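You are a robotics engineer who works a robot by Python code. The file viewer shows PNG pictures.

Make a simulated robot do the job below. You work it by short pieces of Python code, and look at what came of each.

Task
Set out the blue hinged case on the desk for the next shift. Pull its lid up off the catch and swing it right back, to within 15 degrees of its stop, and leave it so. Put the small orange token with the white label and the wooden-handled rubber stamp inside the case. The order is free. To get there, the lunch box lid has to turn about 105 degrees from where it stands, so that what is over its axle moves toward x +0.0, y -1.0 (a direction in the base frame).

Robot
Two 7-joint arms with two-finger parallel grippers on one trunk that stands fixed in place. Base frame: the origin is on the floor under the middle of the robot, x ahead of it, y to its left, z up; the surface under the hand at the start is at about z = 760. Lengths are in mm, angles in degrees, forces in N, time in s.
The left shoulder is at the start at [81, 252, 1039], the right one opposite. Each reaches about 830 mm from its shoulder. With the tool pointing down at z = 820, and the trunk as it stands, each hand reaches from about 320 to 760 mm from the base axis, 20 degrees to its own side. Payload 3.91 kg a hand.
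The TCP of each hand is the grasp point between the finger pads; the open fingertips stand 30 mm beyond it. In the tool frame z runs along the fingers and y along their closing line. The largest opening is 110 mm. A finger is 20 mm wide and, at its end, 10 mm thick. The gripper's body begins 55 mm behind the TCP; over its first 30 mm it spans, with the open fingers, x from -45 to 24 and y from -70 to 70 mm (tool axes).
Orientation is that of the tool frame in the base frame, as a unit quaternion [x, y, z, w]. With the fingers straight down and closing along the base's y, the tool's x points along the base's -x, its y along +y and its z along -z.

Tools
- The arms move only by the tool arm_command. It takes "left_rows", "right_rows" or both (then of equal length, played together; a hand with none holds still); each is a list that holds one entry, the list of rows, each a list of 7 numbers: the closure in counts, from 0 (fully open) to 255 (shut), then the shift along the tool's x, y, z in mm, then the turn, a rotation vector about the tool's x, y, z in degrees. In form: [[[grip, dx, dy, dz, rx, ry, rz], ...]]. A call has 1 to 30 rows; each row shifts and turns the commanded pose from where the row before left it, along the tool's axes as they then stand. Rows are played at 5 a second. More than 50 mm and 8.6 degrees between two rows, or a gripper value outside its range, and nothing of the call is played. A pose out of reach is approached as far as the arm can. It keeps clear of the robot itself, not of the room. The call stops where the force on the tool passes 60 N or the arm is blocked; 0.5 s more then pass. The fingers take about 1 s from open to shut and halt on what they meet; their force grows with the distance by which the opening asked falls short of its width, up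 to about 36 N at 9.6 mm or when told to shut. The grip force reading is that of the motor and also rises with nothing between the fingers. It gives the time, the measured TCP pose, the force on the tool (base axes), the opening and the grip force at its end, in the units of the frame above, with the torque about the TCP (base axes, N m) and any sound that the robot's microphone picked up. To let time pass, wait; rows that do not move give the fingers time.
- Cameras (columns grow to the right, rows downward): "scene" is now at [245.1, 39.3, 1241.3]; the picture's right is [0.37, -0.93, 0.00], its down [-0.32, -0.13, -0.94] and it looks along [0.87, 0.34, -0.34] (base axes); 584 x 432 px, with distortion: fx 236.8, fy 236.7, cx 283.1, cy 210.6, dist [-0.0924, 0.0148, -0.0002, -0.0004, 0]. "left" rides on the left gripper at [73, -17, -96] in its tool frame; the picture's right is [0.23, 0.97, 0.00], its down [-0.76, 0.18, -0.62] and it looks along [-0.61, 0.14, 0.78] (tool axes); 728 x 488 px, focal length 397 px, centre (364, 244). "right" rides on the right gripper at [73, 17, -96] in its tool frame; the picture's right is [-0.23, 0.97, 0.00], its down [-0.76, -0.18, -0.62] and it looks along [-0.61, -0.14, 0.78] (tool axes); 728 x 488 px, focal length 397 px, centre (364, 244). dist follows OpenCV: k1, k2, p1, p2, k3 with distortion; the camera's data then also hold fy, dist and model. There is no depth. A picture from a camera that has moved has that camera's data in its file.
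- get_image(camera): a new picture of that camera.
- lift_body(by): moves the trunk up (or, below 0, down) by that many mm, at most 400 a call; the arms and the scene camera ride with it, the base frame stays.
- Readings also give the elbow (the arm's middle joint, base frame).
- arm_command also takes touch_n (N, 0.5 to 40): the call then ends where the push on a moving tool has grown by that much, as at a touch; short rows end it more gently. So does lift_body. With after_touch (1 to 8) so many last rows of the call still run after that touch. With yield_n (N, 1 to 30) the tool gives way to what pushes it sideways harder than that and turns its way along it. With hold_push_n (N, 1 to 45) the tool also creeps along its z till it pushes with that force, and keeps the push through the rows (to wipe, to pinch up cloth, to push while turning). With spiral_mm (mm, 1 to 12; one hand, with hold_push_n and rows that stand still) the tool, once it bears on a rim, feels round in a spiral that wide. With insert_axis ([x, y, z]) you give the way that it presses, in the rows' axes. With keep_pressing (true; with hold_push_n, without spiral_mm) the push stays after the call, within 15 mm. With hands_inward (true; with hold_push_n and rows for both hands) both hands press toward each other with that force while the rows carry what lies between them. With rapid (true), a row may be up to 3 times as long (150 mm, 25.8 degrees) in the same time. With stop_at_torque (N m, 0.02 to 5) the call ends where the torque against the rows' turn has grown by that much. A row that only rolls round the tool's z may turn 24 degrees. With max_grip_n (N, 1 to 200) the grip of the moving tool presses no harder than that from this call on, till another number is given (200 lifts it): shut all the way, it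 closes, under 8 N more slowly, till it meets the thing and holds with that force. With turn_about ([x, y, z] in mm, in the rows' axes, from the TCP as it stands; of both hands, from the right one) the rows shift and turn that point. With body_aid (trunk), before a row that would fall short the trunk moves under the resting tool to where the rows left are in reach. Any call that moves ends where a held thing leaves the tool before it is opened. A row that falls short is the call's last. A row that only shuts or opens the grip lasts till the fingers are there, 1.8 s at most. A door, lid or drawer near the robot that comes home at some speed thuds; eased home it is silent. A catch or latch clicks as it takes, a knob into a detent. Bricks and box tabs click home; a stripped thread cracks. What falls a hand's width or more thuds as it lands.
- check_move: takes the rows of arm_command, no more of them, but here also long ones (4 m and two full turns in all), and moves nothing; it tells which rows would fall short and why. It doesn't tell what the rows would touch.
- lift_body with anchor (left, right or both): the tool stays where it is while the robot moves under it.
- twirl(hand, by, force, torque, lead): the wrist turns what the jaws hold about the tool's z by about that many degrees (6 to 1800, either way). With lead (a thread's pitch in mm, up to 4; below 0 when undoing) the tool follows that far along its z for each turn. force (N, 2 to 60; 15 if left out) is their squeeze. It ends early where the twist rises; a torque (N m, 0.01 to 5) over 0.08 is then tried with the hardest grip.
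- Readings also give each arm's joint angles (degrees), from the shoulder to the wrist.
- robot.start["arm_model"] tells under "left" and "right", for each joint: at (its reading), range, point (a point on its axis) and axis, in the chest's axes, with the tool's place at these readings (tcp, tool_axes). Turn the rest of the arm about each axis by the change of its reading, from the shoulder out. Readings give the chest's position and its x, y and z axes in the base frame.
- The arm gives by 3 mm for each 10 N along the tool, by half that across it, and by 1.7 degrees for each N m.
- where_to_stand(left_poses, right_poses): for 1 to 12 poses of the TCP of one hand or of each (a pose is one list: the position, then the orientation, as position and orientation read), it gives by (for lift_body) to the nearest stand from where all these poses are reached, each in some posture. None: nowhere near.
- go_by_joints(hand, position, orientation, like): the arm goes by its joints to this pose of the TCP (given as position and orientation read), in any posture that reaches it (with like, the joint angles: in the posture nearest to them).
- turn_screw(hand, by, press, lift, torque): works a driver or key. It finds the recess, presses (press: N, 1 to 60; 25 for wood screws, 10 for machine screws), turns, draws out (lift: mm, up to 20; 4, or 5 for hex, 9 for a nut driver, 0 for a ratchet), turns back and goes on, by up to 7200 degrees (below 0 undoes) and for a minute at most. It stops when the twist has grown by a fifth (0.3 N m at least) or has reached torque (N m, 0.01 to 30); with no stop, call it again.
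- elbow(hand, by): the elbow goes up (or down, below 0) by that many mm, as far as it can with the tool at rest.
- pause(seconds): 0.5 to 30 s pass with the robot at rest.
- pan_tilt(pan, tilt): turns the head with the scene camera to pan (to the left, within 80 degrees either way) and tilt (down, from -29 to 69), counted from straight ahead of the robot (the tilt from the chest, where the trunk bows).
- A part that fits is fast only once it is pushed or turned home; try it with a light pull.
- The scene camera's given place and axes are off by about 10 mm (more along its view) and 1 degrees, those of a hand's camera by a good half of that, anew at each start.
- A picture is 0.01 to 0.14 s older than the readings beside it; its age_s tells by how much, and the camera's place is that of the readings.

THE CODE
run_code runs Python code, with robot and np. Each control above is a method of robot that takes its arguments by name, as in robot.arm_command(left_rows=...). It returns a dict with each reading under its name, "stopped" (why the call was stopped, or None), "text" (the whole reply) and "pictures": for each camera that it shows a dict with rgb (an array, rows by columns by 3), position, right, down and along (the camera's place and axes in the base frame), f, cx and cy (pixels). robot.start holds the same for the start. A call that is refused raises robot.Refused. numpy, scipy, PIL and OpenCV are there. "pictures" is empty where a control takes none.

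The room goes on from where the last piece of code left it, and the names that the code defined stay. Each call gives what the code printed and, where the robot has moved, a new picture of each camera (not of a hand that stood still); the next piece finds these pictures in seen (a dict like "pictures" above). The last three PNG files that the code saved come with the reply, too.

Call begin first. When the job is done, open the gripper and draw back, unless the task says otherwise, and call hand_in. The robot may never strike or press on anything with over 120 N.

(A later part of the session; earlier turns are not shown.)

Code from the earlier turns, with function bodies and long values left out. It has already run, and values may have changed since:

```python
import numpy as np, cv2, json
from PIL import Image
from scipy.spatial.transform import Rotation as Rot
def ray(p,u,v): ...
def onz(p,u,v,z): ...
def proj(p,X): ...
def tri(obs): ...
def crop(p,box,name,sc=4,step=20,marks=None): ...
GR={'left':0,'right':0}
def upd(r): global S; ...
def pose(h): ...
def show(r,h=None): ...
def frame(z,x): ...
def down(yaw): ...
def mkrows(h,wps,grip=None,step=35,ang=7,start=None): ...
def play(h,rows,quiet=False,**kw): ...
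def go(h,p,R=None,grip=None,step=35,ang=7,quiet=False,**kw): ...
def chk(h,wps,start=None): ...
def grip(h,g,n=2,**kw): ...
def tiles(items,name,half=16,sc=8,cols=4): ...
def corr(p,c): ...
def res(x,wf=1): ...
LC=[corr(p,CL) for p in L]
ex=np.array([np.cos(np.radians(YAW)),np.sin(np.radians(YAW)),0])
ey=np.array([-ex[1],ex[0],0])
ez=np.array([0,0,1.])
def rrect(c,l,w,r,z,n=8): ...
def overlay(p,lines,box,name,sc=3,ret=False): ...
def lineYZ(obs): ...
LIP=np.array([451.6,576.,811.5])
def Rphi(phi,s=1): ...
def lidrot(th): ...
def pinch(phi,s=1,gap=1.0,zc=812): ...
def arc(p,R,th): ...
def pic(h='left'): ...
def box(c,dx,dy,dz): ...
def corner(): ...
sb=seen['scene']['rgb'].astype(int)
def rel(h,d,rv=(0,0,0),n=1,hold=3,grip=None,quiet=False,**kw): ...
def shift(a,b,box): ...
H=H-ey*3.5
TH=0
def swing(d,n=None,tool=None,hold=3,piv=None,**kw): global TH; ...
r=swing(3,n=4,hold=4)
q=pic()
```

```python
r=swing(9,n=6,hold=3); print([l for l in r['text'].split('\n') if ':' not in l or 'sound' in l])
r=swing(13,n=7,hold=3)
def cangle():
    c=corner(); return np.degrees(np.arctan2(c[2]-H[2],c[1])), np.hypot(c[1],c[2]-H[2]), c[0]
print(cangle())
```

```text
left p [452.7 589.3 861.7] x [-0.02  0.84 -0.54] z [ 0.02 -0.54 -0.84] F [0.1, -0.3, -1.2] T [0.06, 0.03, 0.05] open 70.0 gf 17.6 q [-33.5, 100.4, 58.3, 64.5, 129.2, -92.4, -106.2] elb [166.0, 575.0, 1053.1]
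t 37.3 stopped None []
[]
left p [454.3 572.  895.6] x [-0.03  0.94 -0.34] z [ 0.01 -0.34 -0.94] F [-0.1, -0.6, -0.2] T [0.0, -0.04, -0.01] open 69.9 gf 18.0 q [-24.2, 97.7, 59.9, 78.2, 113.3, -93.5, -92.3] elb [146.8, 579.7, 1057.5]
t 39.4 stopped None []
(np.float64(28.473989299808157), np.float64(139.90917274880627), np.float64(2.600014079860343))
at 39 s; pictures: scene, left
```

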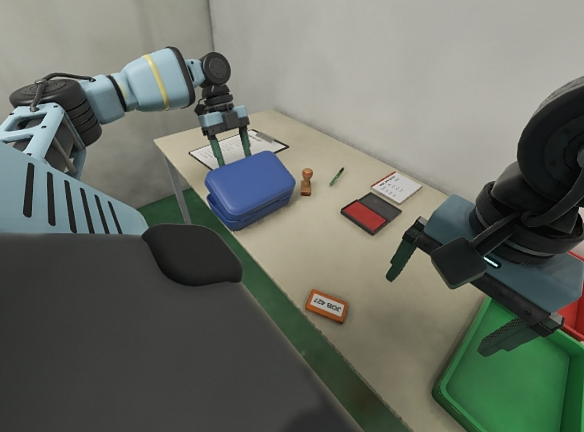

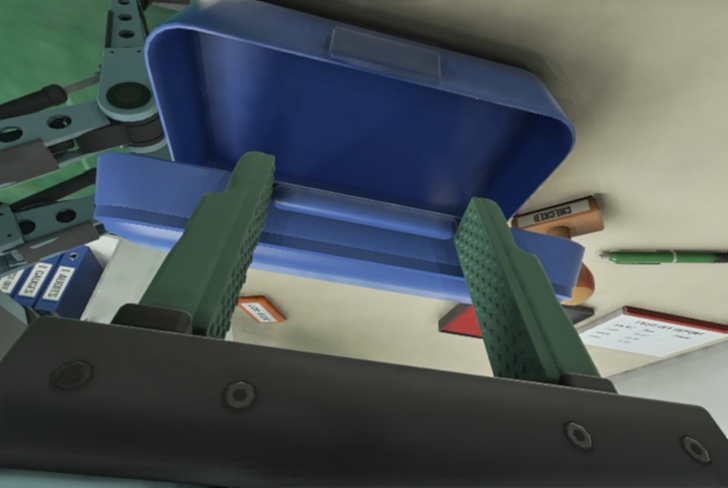

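```python
r=go('right',[420,-70,960],down(0),step=20); show(r,'left')
r=swing(35,n=16,hold=3); print(cangle())
```

```text
right p [419.7 -70.8 961.4] x [-1.  0. -0.] z [ 0.  0. -1.] F [-0.6, -0.2, 0.4] T [0.01, 0.03, 0.0] open 110.1 gf 0.1 q [140.2, 26.9, -86.8, 113.8, -72.4, 93.5, -92.1] elb [380.5, -374.0, 1121.7]
t 41.1 stopped None []
left p [454.1 572.1 895.6] x [-0.03  0.94 -0.34] z [ 0.01 -0.34 -0.94] F [-0.1, 0.8, 0.0] T [0.0, 0.02, 0.02] open 69.9 gf 17.6 q [-23.9, 97.6, 60.1, 78.3, 113.2, -93.8, -92.1] elb [149.3, 577.0, 1058.5]
t 41.1 stopped None []
left p [455.7 493.2 962.4] x [-0.03  0.96  0.26] z [-0.01  0.26 -0.96] F [0.7, 0.1, -0.6] T [0.06, -0.03, 0.02] open 69.7 gf 17.5 q [-14.0, 105.7, 59.8, 105.5, 89.5, -104.9, -61.9] elb [176.9, 565.5, 1100.6]
t 45.0 stopped None []
(np.float64(63.971014621269354), np.float64(141.1405914506203), np.float64(1.8035988083529975))
at 45 s; pictures: scene, right, left
```

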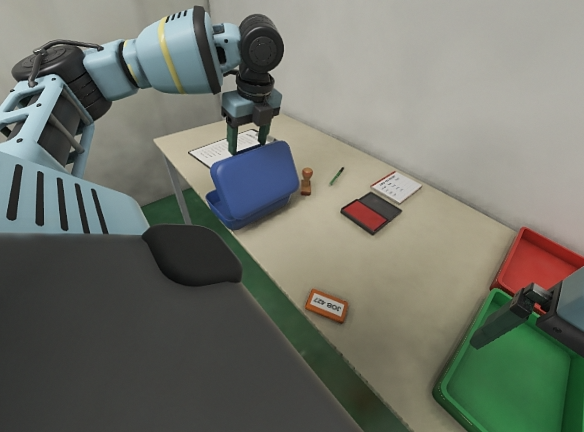

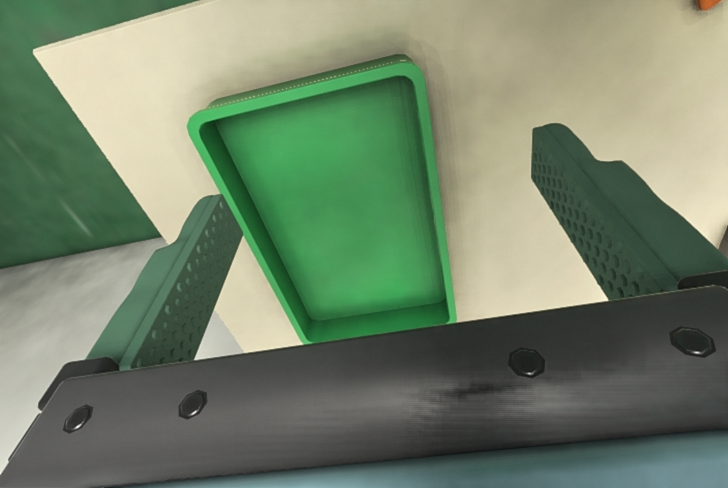

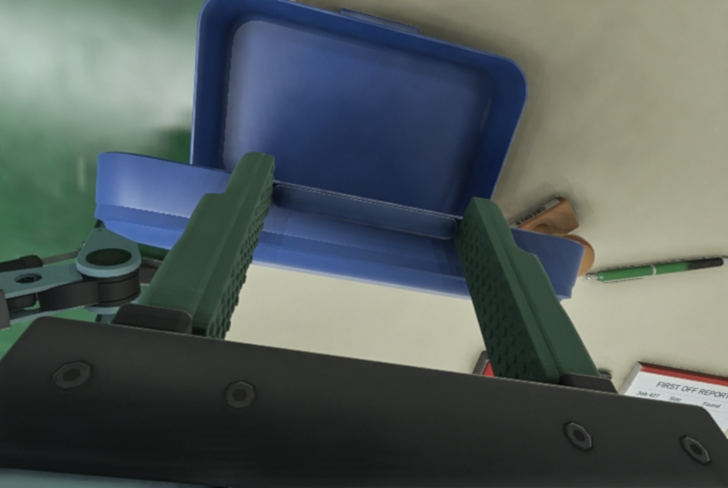

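```python
q=pic(); P12=q
C2=np.array([453.5,504.7])-ey[:2]*3.5
overlay(q,[rrect(C2,205,137,22,803)],(150,0,600,300),'a.png',2)
b=seen['scene']['rgb']
im=np.hstack([cv2.resize(x[120:250,190:330].astype(np.uint8),None,fx=4,fy=4,interpolation=cv2.INTER_CUBIC) for x in(sb,b)])
Image.fromarray(im).save('b.png')
p,R=pose('left'); c=p+R.apply([-8,0,28])
for lag in(0,0.2,0.35):
    wps=[]
    for d in range(10,61,10):
        Rk=lidrot(d*(1-lag))*R; wps.append((H+lidrot(d).apply(c-H)-Rk.apply([-8,0,28]),Rk))
    chk('left',wps)
```

```text
left hand would fall short: row 5, 6 (row 5: joint 2, 6 at its end (1 is at the shoulder); short by 11.0 mm and 4.0 degrees; another posture of the arm reaches the last pose; with body_aid the robot looks for a place from which the rows are in reach)
left hand would fall short: row 6 (row 6: joint 2, 6 at its end (1 is at the shoulder); short by 17.0 mm and 5.0 degrees; another posture of the arm reaches the last pose; with body_aid the robot looks for a place from which the rows are in reach)
every row is in reach
at 45 s; pictures: scene, a.png, b.png
```

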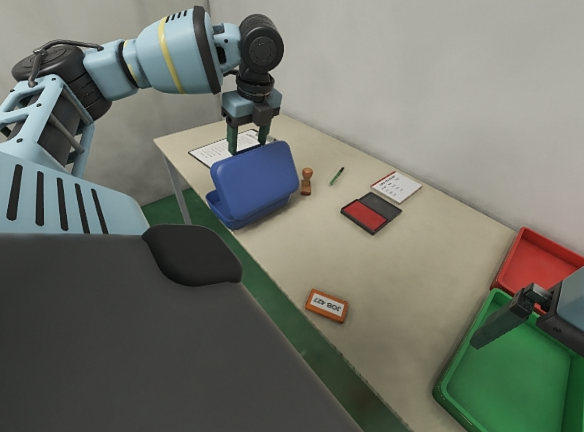

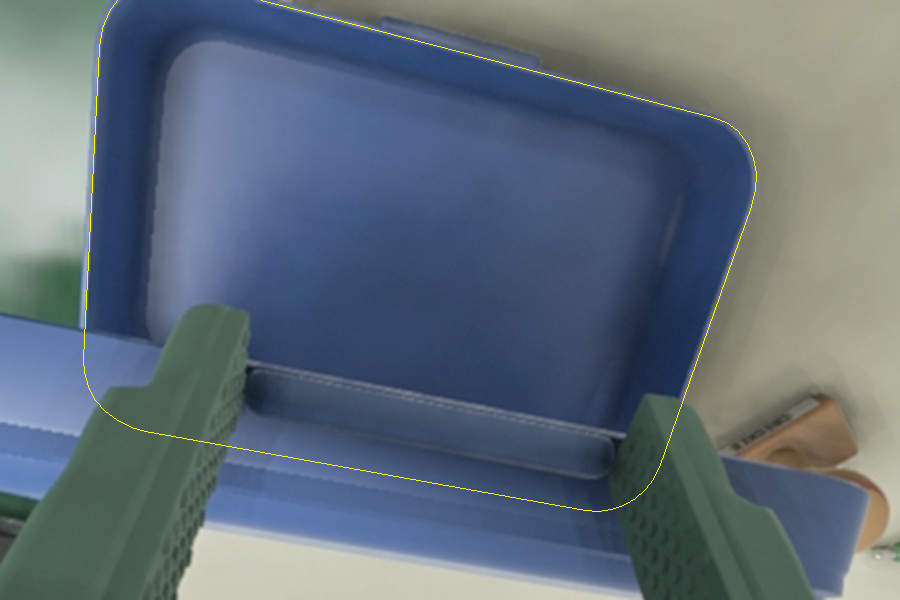

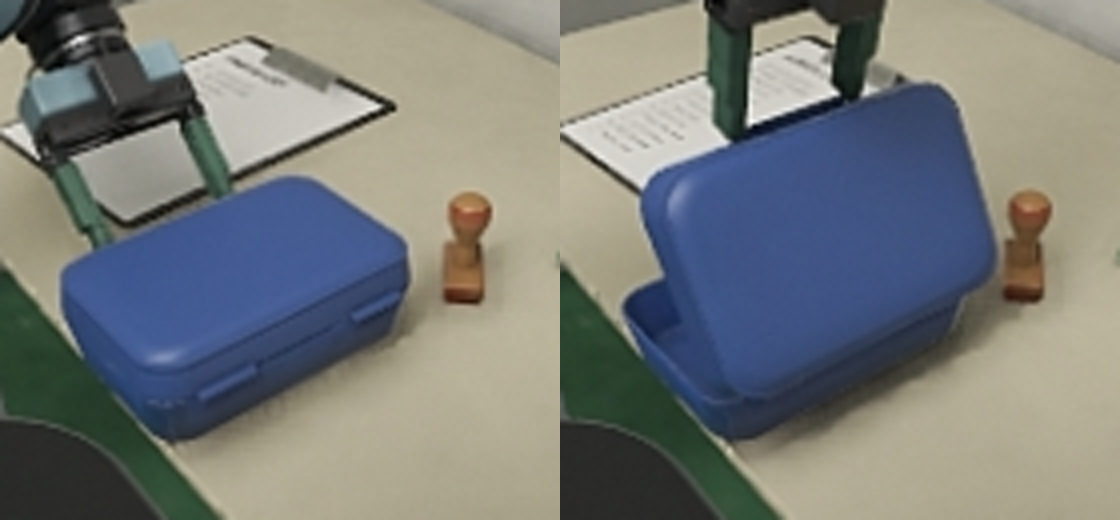

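```python
r=swing(32,n=16,hold=3); print(cangle())
q=pic(); P13=q
overlay(q,[rrect(C2,205,137,22,803)],(150,0,600,300),'a.png',2)
```

```text
left p [460.3 399.9 972.1] x [-0.02  0.68  0.73] z [-0.02  0.73 -0.68] F [-1.0, -0.1, -1.5] T [0.02, -0.05, 0.06] open 69.7 gf 17.9 q [-7.9, 135.4, 40.6, 116.7, 88.9, -106.6, -34.6] elb [265.0, 474.0, 1206.7]
t 48.9 stopped None []
(np.float64(95.87863454336963), np.float64(141.1462194693697), np.float64(3.722008856260312))
at 49 s; pictures: scene, left, a.png
```

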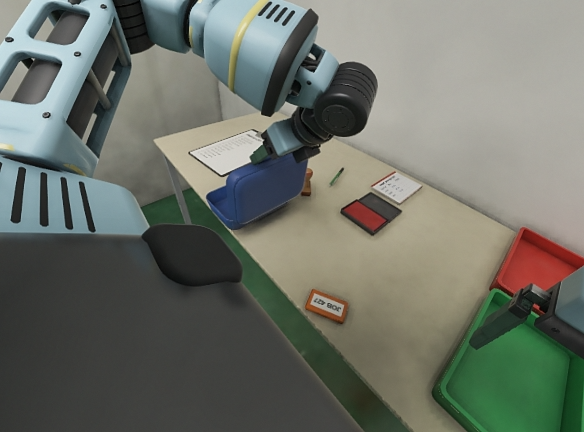

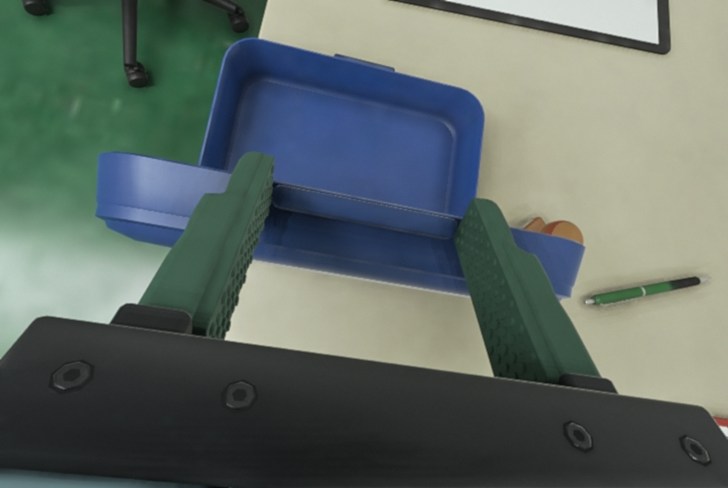

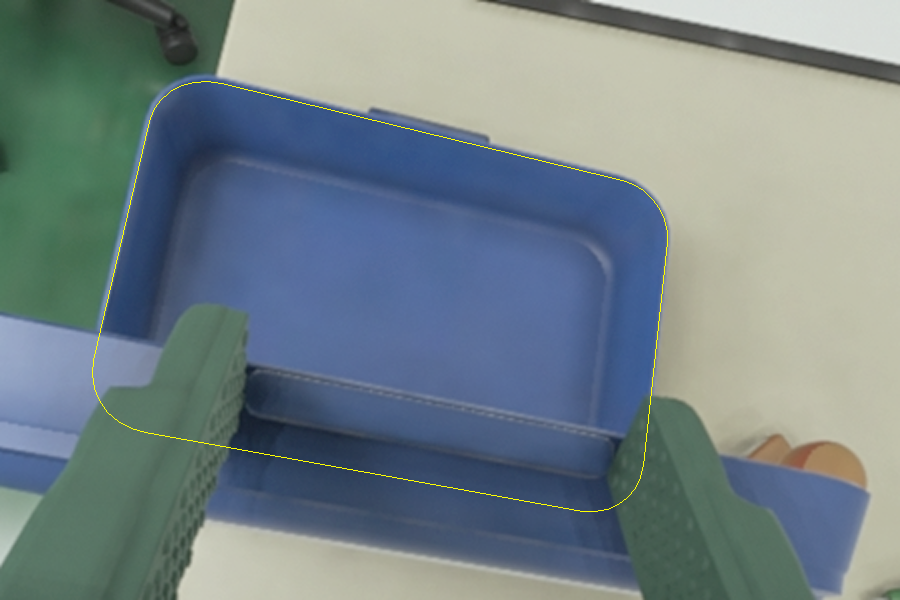

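```python
r=swing(8,n=6,hold=3); print(cangle())
q=pic(); P14=q
overlay(q,[rrect(C2,205,137,22,803)],(150,0,600,300),'a.png',2)
p,R=pose('left'); c=p+R.apply([-8,0,28])
for lag in(0,0.5,1.0):
    wps=[]
    for d in range(3,22,3):
        Rk=lidrot(d*(1-lag))*R; wps.append((H+lidrot(d).apply(c-H)-Rk.apply([-8,0,28]),Rk))
    chk('left',wps)
    if lag==0: print(robot.where_to_stand(left_poses=[list(a)+list(b.as_quat()) for a,b in wps])['text'])
```

```text
left p [460.1 374.9 964.9] x [-0.02  0.58  0.82] z [-0.03  0.82 -0.58] F [0.2, 0.6, -2.2] T [-0.04, -0.06, -0.02] open 69.7 gf 17.9 q [-11.3, 142.9, 40.4, 116.9, 89.7, -109.3, -28.3] elb [294.0, 437.0, 1213.2]
t 50.8 stopped None []
(np.float64(104.85965889010656), np.float64(140.13359757038882), np.float64(2.781328336656203))
left hand would fall short: row 3, 4, 5, 6, 7 (row 3: joint 2, 6 at its end (1 is at the shoulder); short by 8.0 mm and 2.0 degrees; another posture of the arm reaches the last pose; with body_aid the robot looks for a place from which the rows are in reach)
by: 0.0
left hand would fall short: row 4, 5, 6, 7 (row 4: joint 2, 6 at its end (1 is at the shoulder); short by 5.0 mm and 1.0 degrees; another posture of the arm reaches the last pose; with body_aid the robot looks for a place from which the rows are in reach)
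every row is in reach
at 51 s; pictures: scene, left, a.png
```

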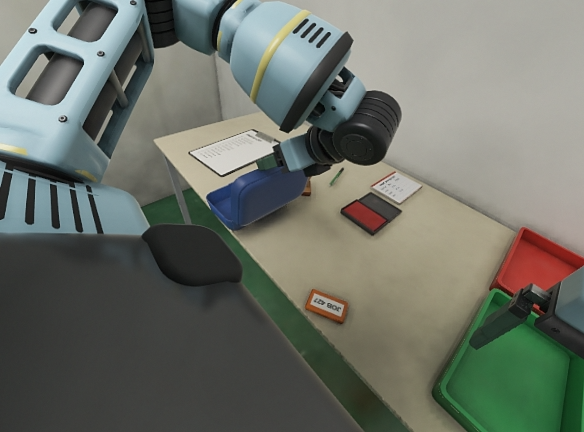

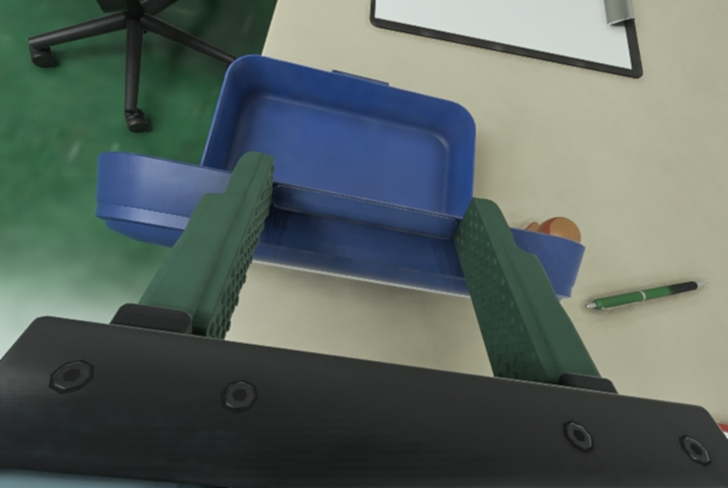

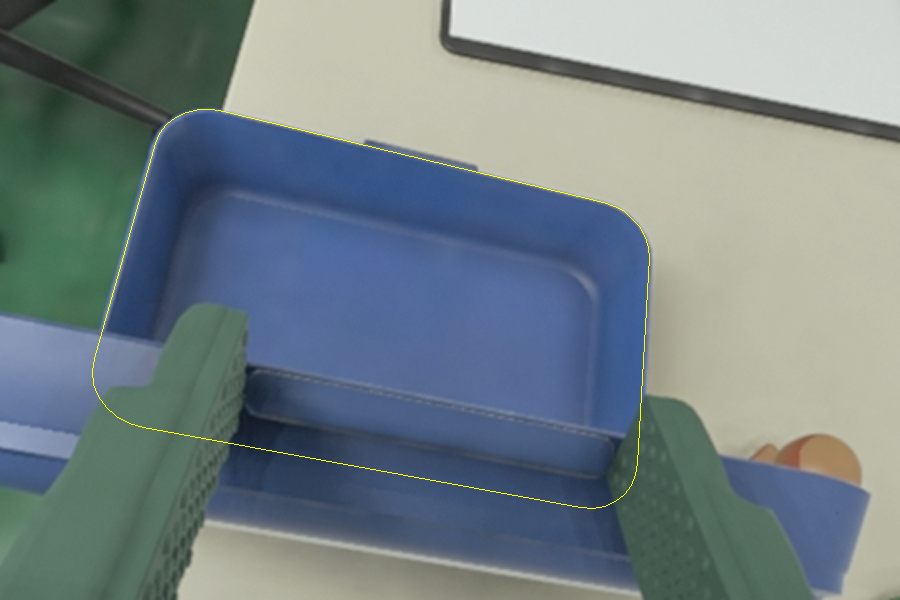

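```python
r=rel('left',[0,0,-0.7],hold=3,quiet=True)
r=swing(4,n=4,hold=4); print(cangle())
q=pic(); P15=q
overlay(q,[rrect(C2,205,137,22,803)],(150,0,600,300),'a.png',2)
print(shift(P14['rgb'],P15['rgb'],(300,50,420,120)))
print(proj(P15,H+ey*140)-proj(P14,H+ey*140))
```

```text
left p [459.4 364.3 962. ] x [-0.01  0.51  0.86] z [-0.02  0.86 -0.51] F [1.0, 0.4, -2.4] T [-0.1, -0.1, 0.03] open 69.5 gf 17.8 q [-13.3, 146.9, 40.0, 116.8, 89.9, -110.8, -25.2] elb [308.2, 418.5, 1213.0]
t 53.4 stopped None []
(np.float64(108.42547589103788), np.float64(141.27301370210986), np.float64(1.8793345590829877))
(array([-2.12, 10.  ], dtype=float32), 0.999)
[[-2.14  9.17]]
at 53 s; pictures: scene, left, a.png
```

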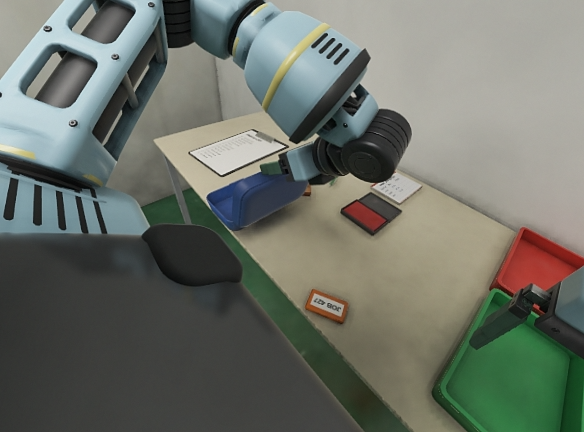

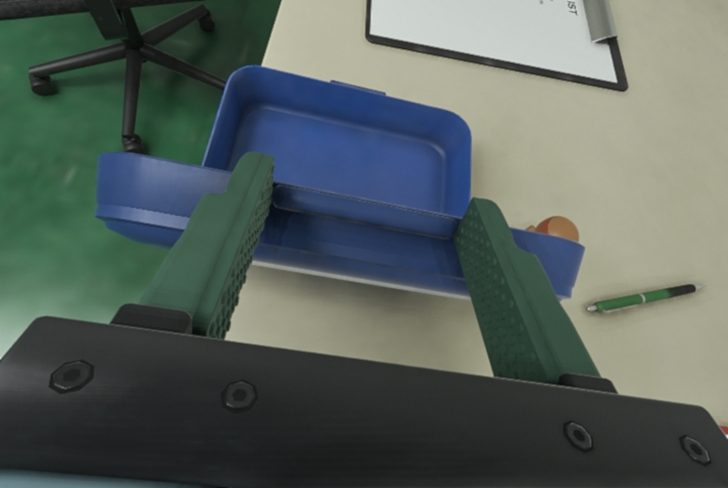

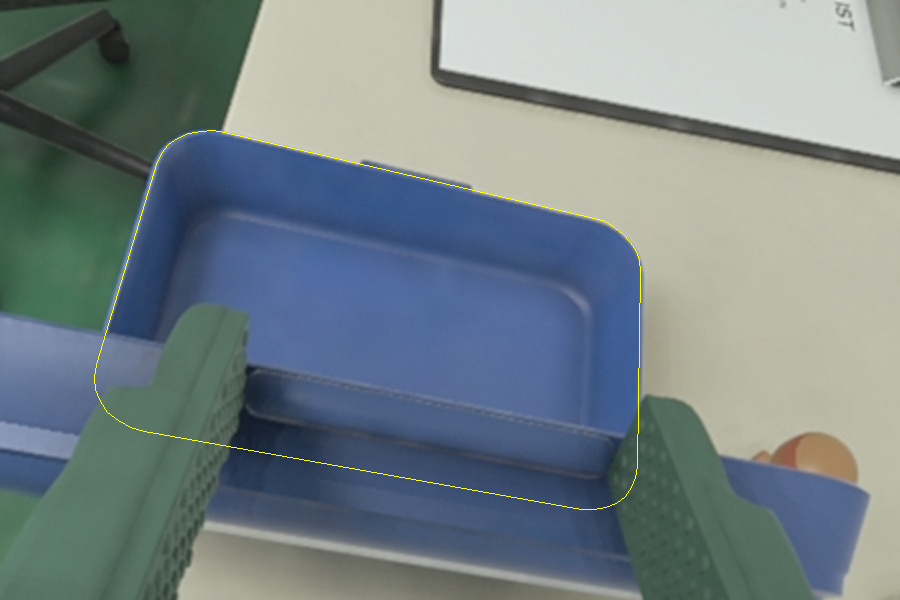

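```python
r=rel('left',[0,0.4,-1.5],hold=5,max_grip_n=8); print(cangle())
prev=pic()
r=swing(4,n=4,tool=0,hold=5); print(cangle())
q=pic(); P16=q
overlay(q,[rrect(C2,205,137,22,803)],(150,0,600,340),'a.png',2)
print(shift(prev['rgb'],q['rgb'],(300,50,420,120)))
print(proj(q,H+ey*140)-proj(prev,H+ey*140))
```

```text
left p [458.9 364.2 961.6] x [-0.01  0.51  0.86] z [-0.02  0.86 -0.51] F [0.1, -0.4, 3.6] T [0.0, -0.2, -0.03] open 70.0 gf 7.5 q [-13.4, 147.0, 39.8, 116.9, 89.8, -110.9, -25.1] elb [312.0, 414.4, 1216.9]
t 54.7 stopped None []
(np.float64(108.42660261560478), np.float64(141.00567658568633), np.float64(1.387803256337308))
left p [459.4 355.9 956.6] x [-0.01  0.51  0.86] z [-0.03  0.86 -0.51] F [1.6, 0.0, 1.7] T [0.06, -0.11, 0.02] open 70.0 gf 8.3 q [-16.0, 147.0, 42.9, 116.4, 89.8, -113.2, -23.9] elb [319.8, 413.5, 1207.1]
t 56.6 stopped None []
(np.float64(112.33308822902569), np.float64(139.20509305241848), np.float64(1.471835883401922))
(array([  3.71, -13.44], dtype=float32), 0.984)
[[ 3.66 -9.46]]
at 57 s; pictures: scene, left, a.png
```

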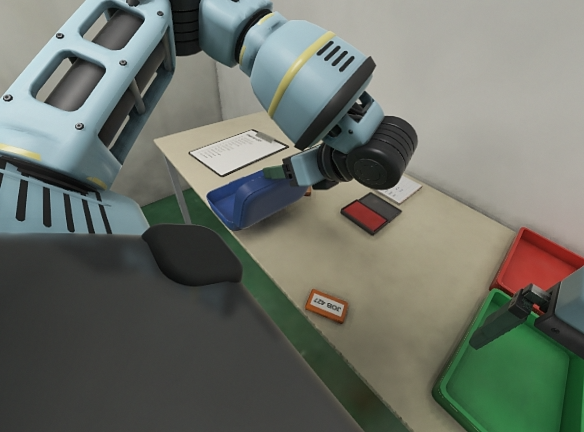

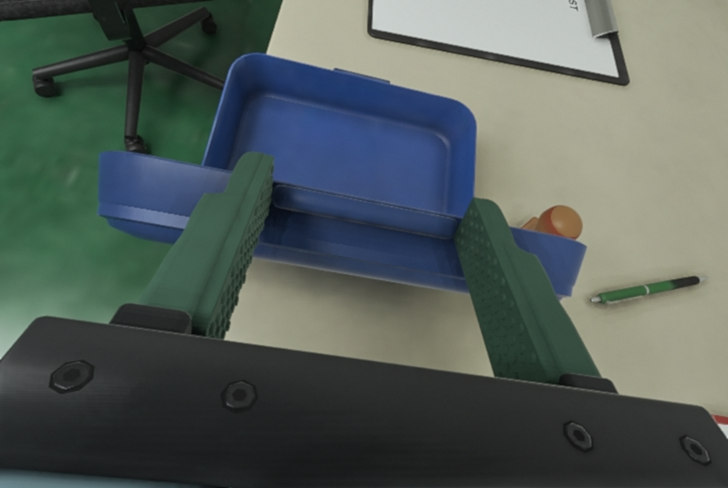

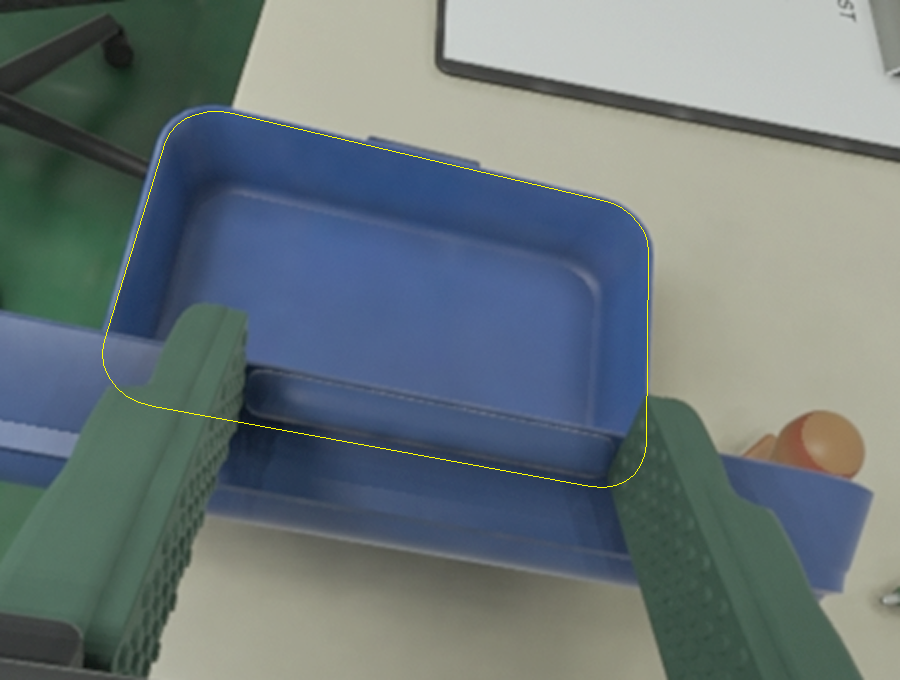

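```python
prev=q
r=swing(-2,n=3,tool=0,hold=4); print(cangle())
q=pic(); P17=q
print(shift(prev['rgb'],q['rgb'],(300,50,420,120)),proj(q,H+ey*140)-proj(prev,H+ey*140))
overlay(q,[rrect(C2,205,137,22,803)],(150,0,600,340),'a.png',2)
r=grip('left',60,4)
r=upd(robot.pause(seconds=1.0)); show(r,'left')
q=pic(); P18=q
overlay(q,[rrect(C2,205,137,22,803)],(150,0,600,340),'b.png',2)
```

```text
left p [459.6 360.4 959.2] x [-0.01  0.51  0.86] z [-0.03  0.86 -0.51] F [-0.3, -0.5, 1.5] T [0.0, -0.05, 0.06] open 70.0 gf 7.9 q [-15.5, 146.3, 42.4, 116.5, 89.4, -113.0, -24.7] elb [317.7, 417.5, 1205.5]
t 58.1 stopped None []
(np.float64(110.25723631592989), np.float64(139.9698915754282), np.float64(1.7959510905761902))
(array([-1.32,  6.39], dtype=float32), 0.997) [[-2.52  4.63]]
left p [460.7 361.1 957.8] x [-0.02  0.51  0.86] z [-0.03  0.86 -0.51] F [-0.3, 0.1, -0.3] T [-0.01, -0.01, 0.0] open 83.7 gf 0.0 q [-15.5, 146.0, 42.4, 116.6, 89.1, -112.7, -24.5] elb [311.6, 420.8, 1204.5]
t 59.3 stopped None []
left p [460.7 361.1 957.8] x [-0.02  0.51  0.86] z [-0.03  0.86 -0.51] F [-0.6, 0.7, -0.1] T [-0.01, 0.01, -0.01] open 83.7 gf 0.0 q [-15.5, 146.0, 42.4, 116.6, 89.1, -112.7, -24.5] elb [311.6, 420.8, 1204.5]
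t 60.3 stopped None []
at 60 s; pictures: scene, left, a.png, b.png
```

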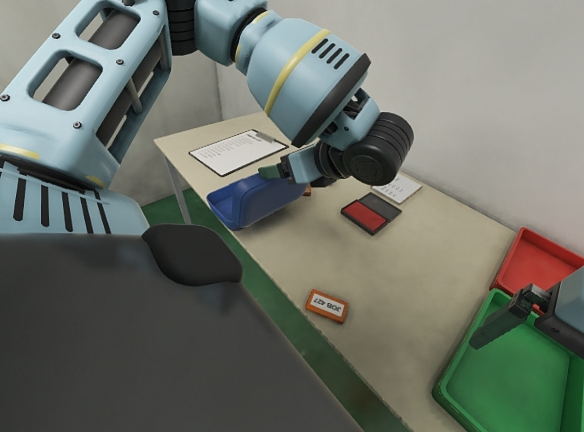

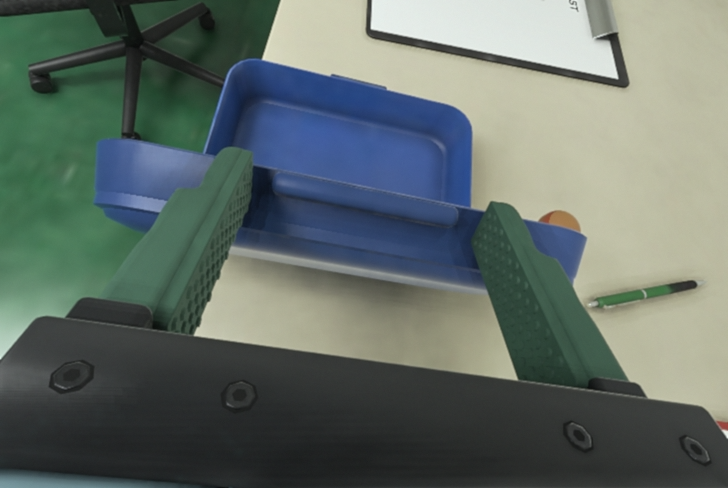

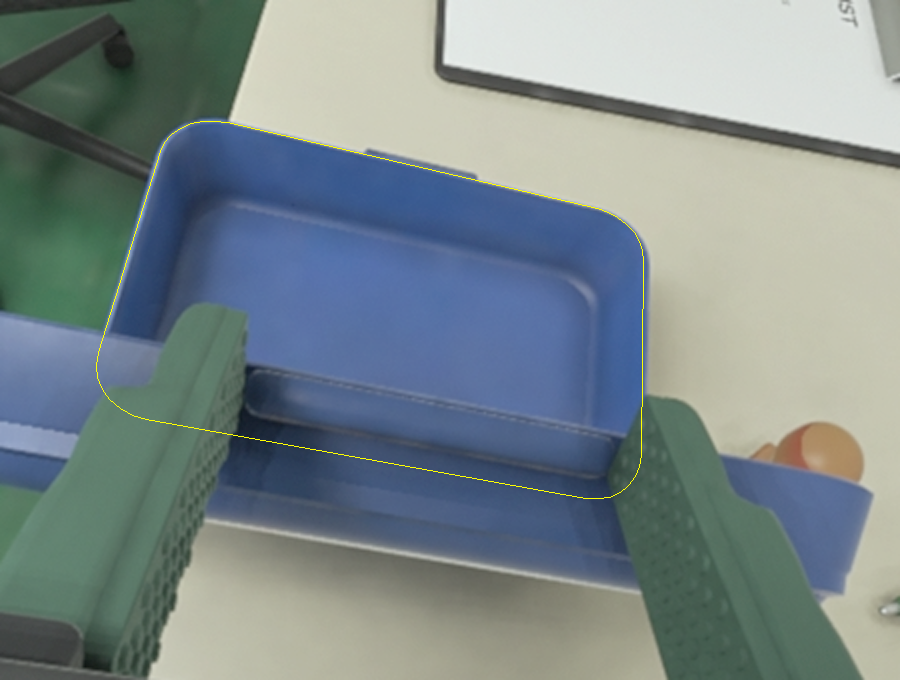

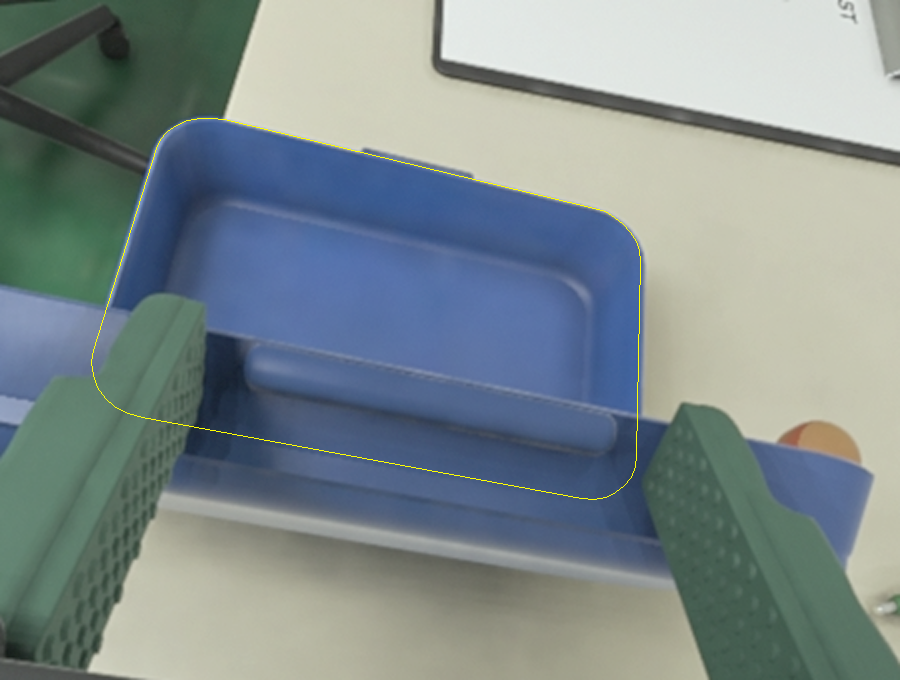

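```python
r=rel('left',[0,-3,15],n=3,hold=3)
q=pic(); P19=q
p,R=pose('left')
wp=[(p+[0,10,40],lidrot(-15)*R),([455,470,1040],Rphi(90))]
chk('left',wp)
r=play('left',mkrows('left',wp,step=25,ang=6))
q=pic(); P20=q
def lidlines(th):
    return [H+lidrot(th).apply(l-H) for l in [rrect(C2,205,137,22,805)]+box(LIP-ey*3.5,69,6,8)]
overlay(q,[rrect(C2,205,137,22,803)]+lidlines(105),(100,0,600,360),'a.png',2)
```

```text
left p [460.5 358.  973.2] x [-0.02  0.51  0.86] z [-0.03  0.86 -0.51] F [-0.1, 0.5, -0.5] T [-0.01, -0.02, -0.04] open 83.7 gf 0.0 q [-13.8, 146.3, 43.1, 116.2, 90.3, -113.6, -25.8] elb [310.0, 422.0, 1213.2]
t 61.6 stopped None []
every row is in reach
left p [ 454.   470.7 1041.9] x [-0.02  1.    0.  ] z [ 0.  0. -1.] F [-0.7, -0.2, -0.1] T [-0.01, 0.01, -0.04] open 83.7 gf 0.0 q [9.4, 113.4, 40.4, 95.6, 112.8, -101.0, -68.1] elb [164.7, 550.0, 1160.5]
t 64.3 stopped None []
at 64 s; pictures: scene, left, a.png
```

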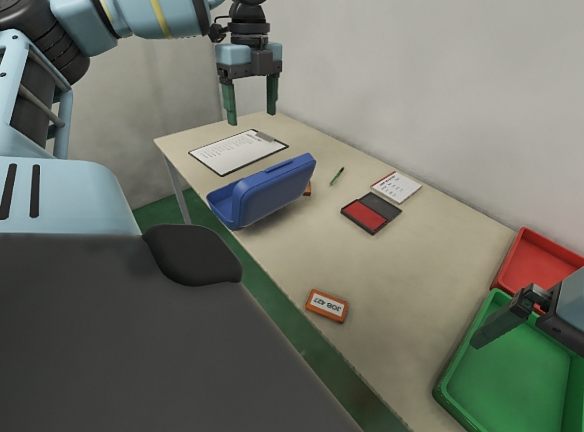

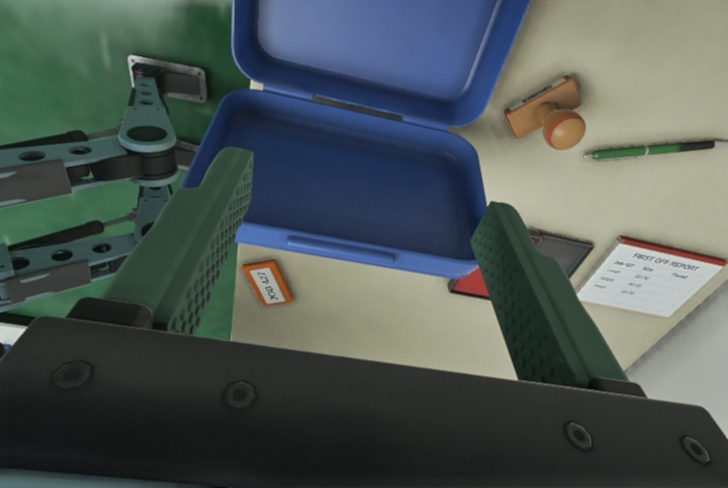

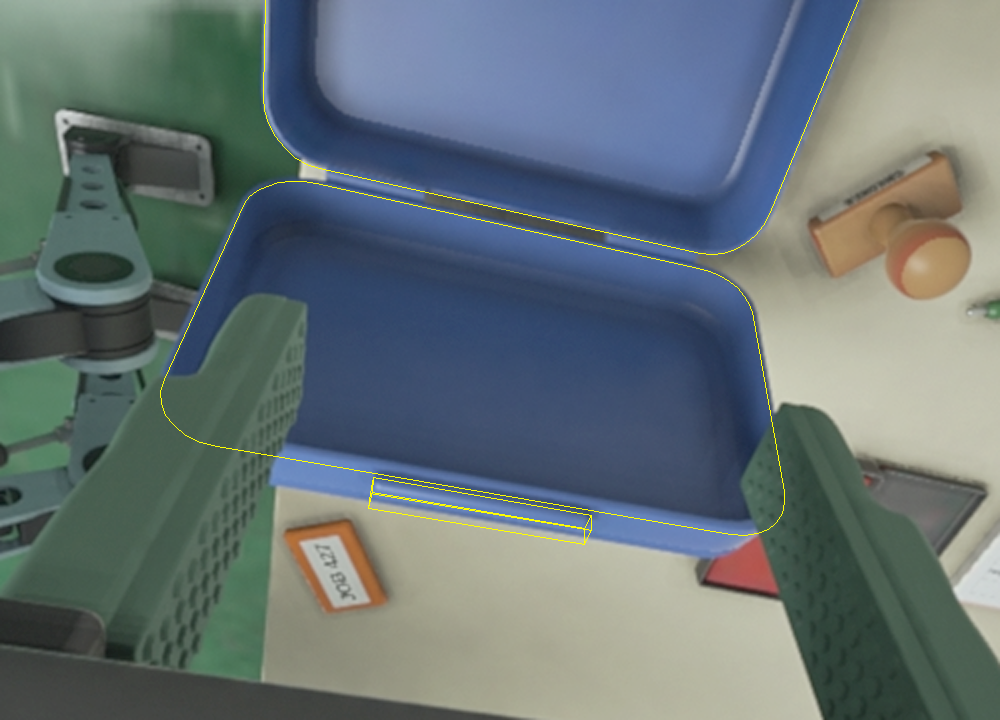

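```python
r=go('left',[590,520,990],Rphi(90),grip=0,max_grip_n=200)
r=go('left',[622,500,920],Rphi(90))
q=pic(); P21=q
K=np.array([622.6,461.2,820.])
u,v=proj(q,K-[0,0,25])[0].astype(int)
crop(q,(u-100,max(0,v-100),u+100,v+100),'a.png',4)
u,v=proj(P20,K-[0,0,25])[0].astype(int)
crop(P20,(u-70,max(0,v-70),u+70,v+70),'b.png',6,step=10)
```

```text
left p [590.2 519.9 989.1] x [-0.02  1.    0.  ] z [-0.  0. -1.] F [-0.2, 0.2, -0.4] T [0.0, 0.0, 0.0] open 109.6 gf 0.0 q [-18.6, 132.3, 43.3, 56.2, 119.3, -90.4, -90.3] elb [282.9, 485.5, 1162.8]
t 65.9 stopped None []
left p [622.8 501.  917.7] x [-0.03  1.    0.  ] z [-0.01  0.   -1.  ] F [0.0, 0.2, 0.0] T [0.02, -0.02, 0.04] open 109.6 gf 0.0 q [-29.1, 136.2, 44.7, 52.2, 121.0, -83.0, -89.5] elb [316.4, 467.8, 1132.7]
t 67.0 stopped None []
at 67 s; pictures: scene, left, a.png, b.png
```

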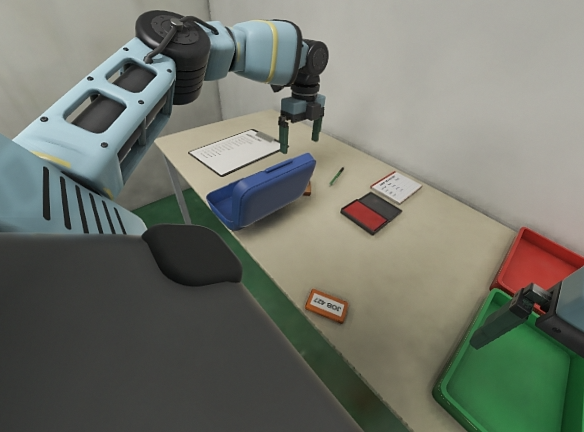

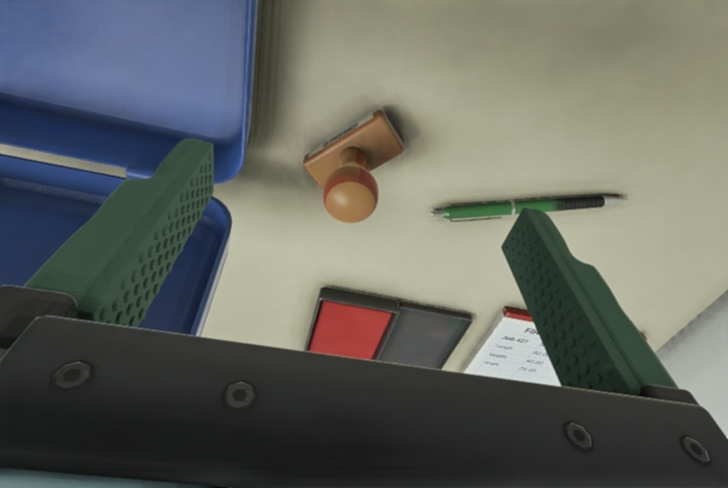

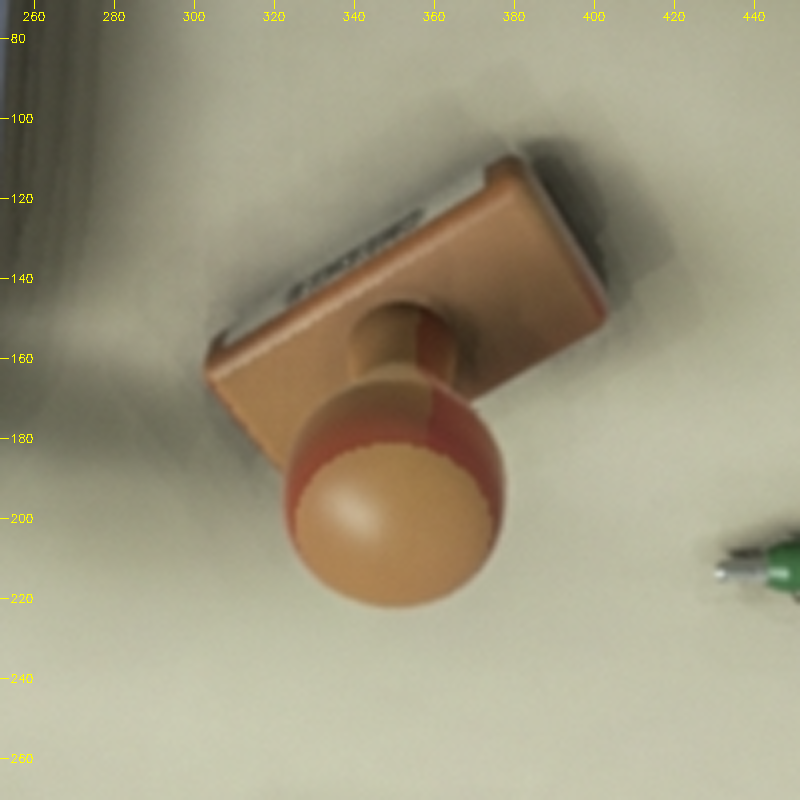

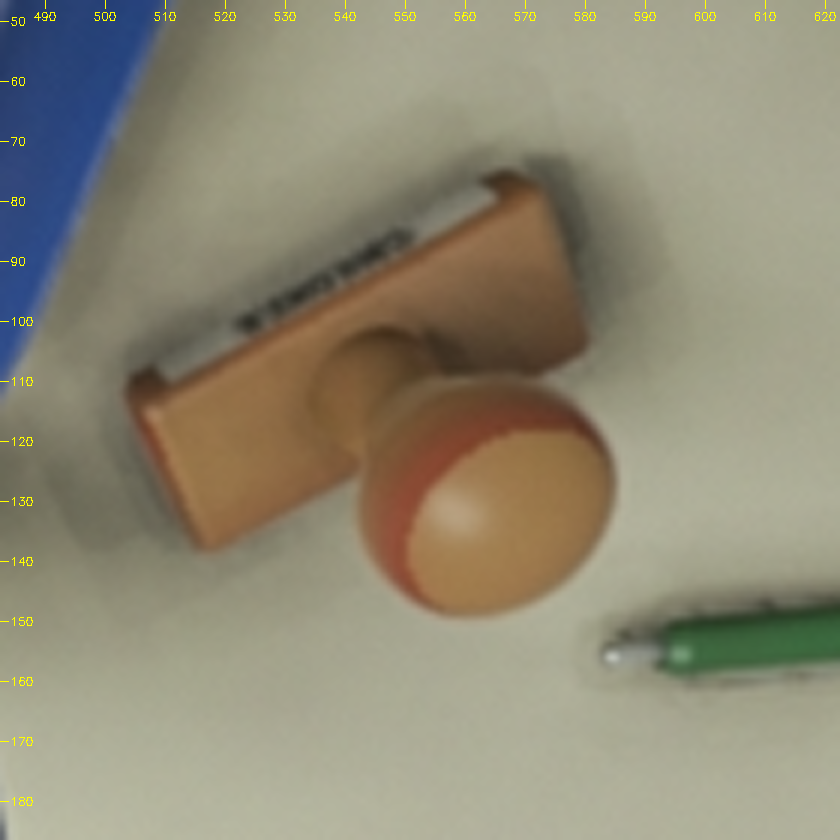

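```python
A=tri([(P21,303.5,165),(P20,506.5,114.5)]);B=tri([(P21,381,115),(P20,572,77.5)]);Cc=tri([(P21,404,149.5),(P20,581,104.5),(LC[0],359.5,236)])
print(A,B,Cc,onz(P20,516.5,138.5,779))
print(tri([(P21,404,149.5),(P20,581,104.5)]))
Kn=tri([(P21,350.3,195),(P20,563.7,129),(LC[0],335,248.3),(LC[1],273.5,282),(LC[2],508.7,338)]);print(Kn)
d=Kn[0]-P21['position'];print('knob dia',55.5/396.6*(d@P21['along']))
for nm,uv in dict(A=(303.5,165),B=(381,115),C=(404,149.5)).items(): print(nm,onz(P21,*uv,779))
# side view of the stamp from the low picture
crop(LC[2],(450,260,540,370),'a.png',8,step=10)
crop(P20,(230,245,310,320),'b.png',8,step=10)
for uv in[(243,264),(274,259),(293,300),(263,306)]: print(onz(P20,*uv,770))
```

```text
(array([592.6 , 447.27, 772.92]), [0.7900182823713501, 0.7900182823712908]) (array([632.84, 491.28, 771.98]), [0.21368351842844868, 0.21368351842849184]) (array([641.91, 482.85, 783.29]), [9.637419720117018, 8.501766363571443, 16.893962917250075]) [609.02 431.08 779.  ]
(array([653.79, 472.86, 771.69]), [0.27862893678324446, 0.2786289367833579])
(array([622.15, 461.08, 820.38]), [0.7126194931249885, 0.5198990407886518, 1.1356434620923224, 1.2050543476548063, 0.9062548962946345])
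knob dia 30.68820493395657
A [593.12 449.71 779.  ]
B [631.96 493.49 779.  ]
C [651.98 476.2  779.  ]
[369.48 202.37 770.  ]
[404.78 219.35 770.  ]
[436.55 154.94 770.  ]
[399.75 134.08 770.  ]
at 67 s; pictures: a.png, b.png
```

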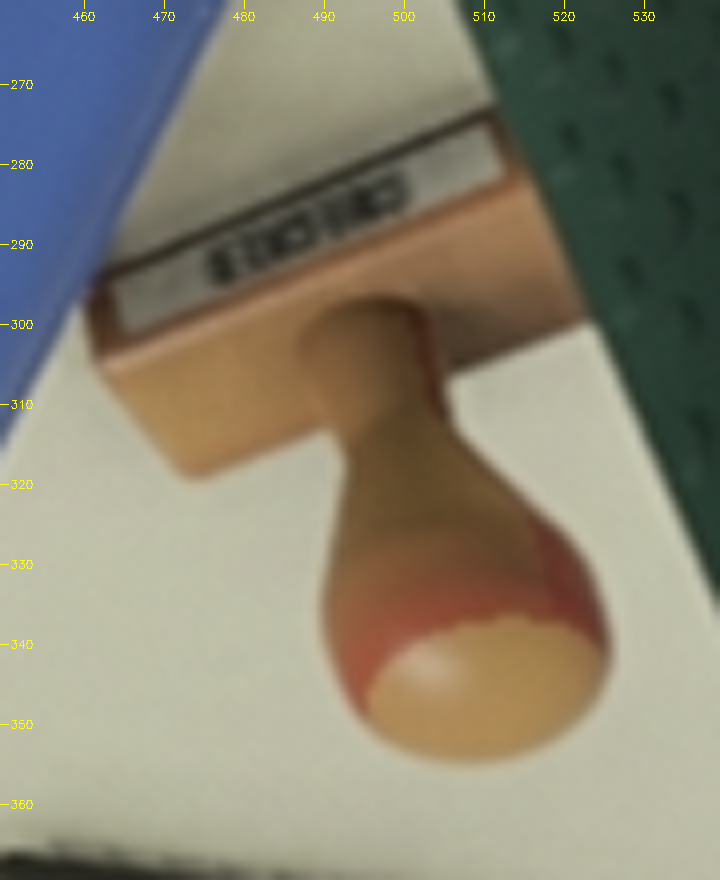

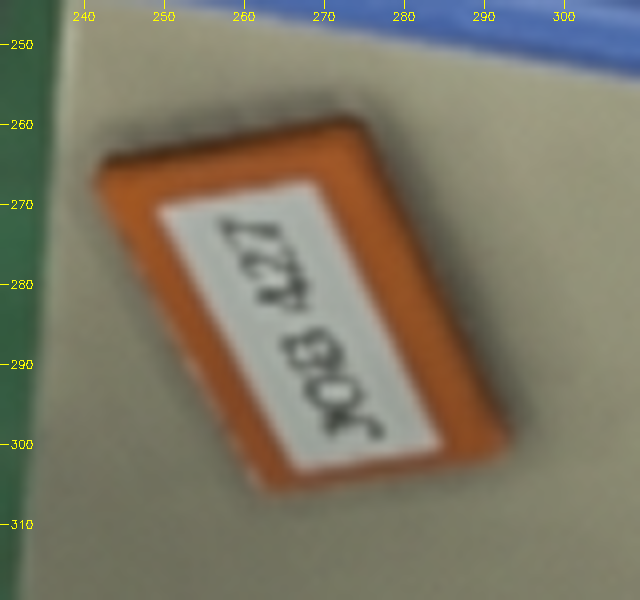

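```python
K=np.array([622.5,461.,820.])
ang=np.radians(47.6-90); hdir=np.array([np.cos(ang),np.sin(ang),0])
def Rpick(al):
    a=np.radians(al); return frame(hdir*np.sin(a)-ez*np.cos(a), -hdir*np.cos(a)-ez*np.sin(a))
GP=np.array([0,0,22.])
Rk=Rpick(45); pk=K-Rk.apply(GP)
pre=pk-Rk.apply([0,0,55])
Rpl=Rphi(50,-1)
Kpl=np.array([505,510,778.]); ppl=Kpl-Rpl.apply(GP)
print(pk,pre,ppl)
# stamp axis and block axis at placing
Rs=Rpl*Rk.inv(); print(Rs.apply(ez),Rs.apply(np.cross(ez,hdir)))
wp=[([600,520,960],Rpick(10)),(pre+[0,0,40],Rk),(pre,Rk),(pk,Rk),(pk+[0,0,70],Rk),([570,550,940],Rpick(20)),([540,560,940],down(20)),([510,550,930],Rphi(75,-1)),(ppl+[0,0,80],Rpl),(ppl,Rpl)]
chk('left',wp)
```

```text
[611.01 471.49 835.56] [582.29 497.71 874.45] [504.61 524.14 794.85]
[-0.03  1.    0.09] [-1.   -0.03  0.  ]
every row is in reach
at 67 s; pictures: scene
```

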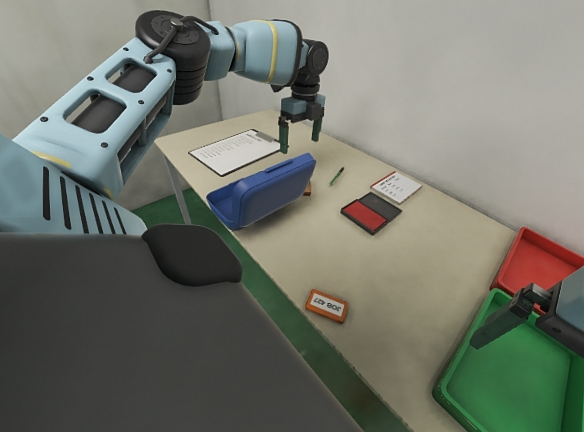

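```python
def bpts(xr,yr,zr,st=6):
    g=[np.linspace(a,b,max(2,int((b-a)/st)+1)) for a,b in(xr,yr,zr)]
    return np.stack(np.meshgrid(*g),-1).reshape(-1,3)
def handpts(op):
    o=op/2
    return {'fing':np.vstack([bpts((-10,10),(o,o+10),(5,30),3),bpts((-10,10),(-o-10,-o),(5,30),3),bpts((-11,11),(o,o+16),(-55,5),4),bpts((-11,11),(-o-16,-o),(-55,5),4)]),
            'body':np.vstack([bpts((-45,24),(-70,70),(-85,-55)),bpts((-50,50),(-72,72),(-200,-85),10)]),
            'cam':bpts((45,100),(-45,10),(-125,-72))}
def dbox(P,lo,hi):
    return np.linalg.norm(np.maximum(np.maximum(lo-P,P-hi),0),axis=1)
def clear(p,R,op):
    out={}
    for n,pts in handpts(op).items():
        W=p+R.apply(pts)
        loc=np.stack([(W-H)@ex,(W-H)@ey,W[:,2]-H[2]],1)
        Wl=lidrot(-105).apply(W-H); ll=np.stack([Wl@ex,Wl@ey,Wl[:,2]],1)
        dl=dbox(ll,np.array([-104,0,0]),np.array([104,147,28])).min()
        walls=[((-104,0,-44),(104,8,0)),((-104,135,-44),(104,145,0)),((-104,0,-44),(-98,141,0)),((98,0,-44),(104,141,0))]
        db=min(dbox(loc,np.array(a),np.array(b)).min() for a,b in walls)
        out[n]=(round(dl),round(db),round(W[:,2].min()-760))
    return out
def pathclear(wps,op,start=None):
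    p,R=start or pose('left')
    for p1,R1 in wps:
        p1=np.array(p1,float); best={}
        for t in np.linspace(0,1,7):
            c=clear(p+(p1-p)*t,R*Rot.from_rotvec((R.inv()*R1).as_rotvec()*t),op)
            for k in c: best[k]=tuple(int(v) for v in np.minimum(best.get(k,c[k]),c[k]))
        print(p1,best); p,R=p1,R1
pathclear(wp,60)
```

```text
[600. 520. 960.] {'fing': (78, 88, 127), 'body': (65, 169, 212), 'cam': (153, 187, 230)}
[582.29 497.71 914.45] {'fing': (44, 82, 126), 'body': (69, 132, 176), 'cam': (120, 91, 135)}
[582.29 497.71 874.45] {'fing': (35, 43, 86), 'body': (55, 92, 136), 'cam': (110, 51, 95)}
[611.01 471.49 835.56] {'fing': (21, 27, 47), 'body': (19, 53, 97), 'cam': (74, 13, 56)}
[611.01 471.49 905.56] {'fing': (21, 27, 47), 'body': (19, 53, 97), 'cam': (74, 13, 56)}
[570. 550. 940.] {'fing': (35, 81, 117), 'body': (42, 123, 167), 'cam': (92, 82, 126)}
[540. 560. 940.] {'fing': (101, 103, 147), 'body': (104, 179, 223), 'cam': (113, 171, 213)}
[510. 550. 930.] {'fing': (110, 94, 138), 'body': (104, 170, 211), 'cam': (99, 207, 251)}
[504.61 524.14 874.85] {'fing': (78, 42, 85), 'body': (140, 86, 128), 'cam': (111, 155, 199)}
[504.61 524.14 794.85] {'fing': (66, 0, 5), 'body': (119, 15, 48), 'cam': (89, 75, 119)}
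at 67 s; pictures: none, as the robot has not moved
```

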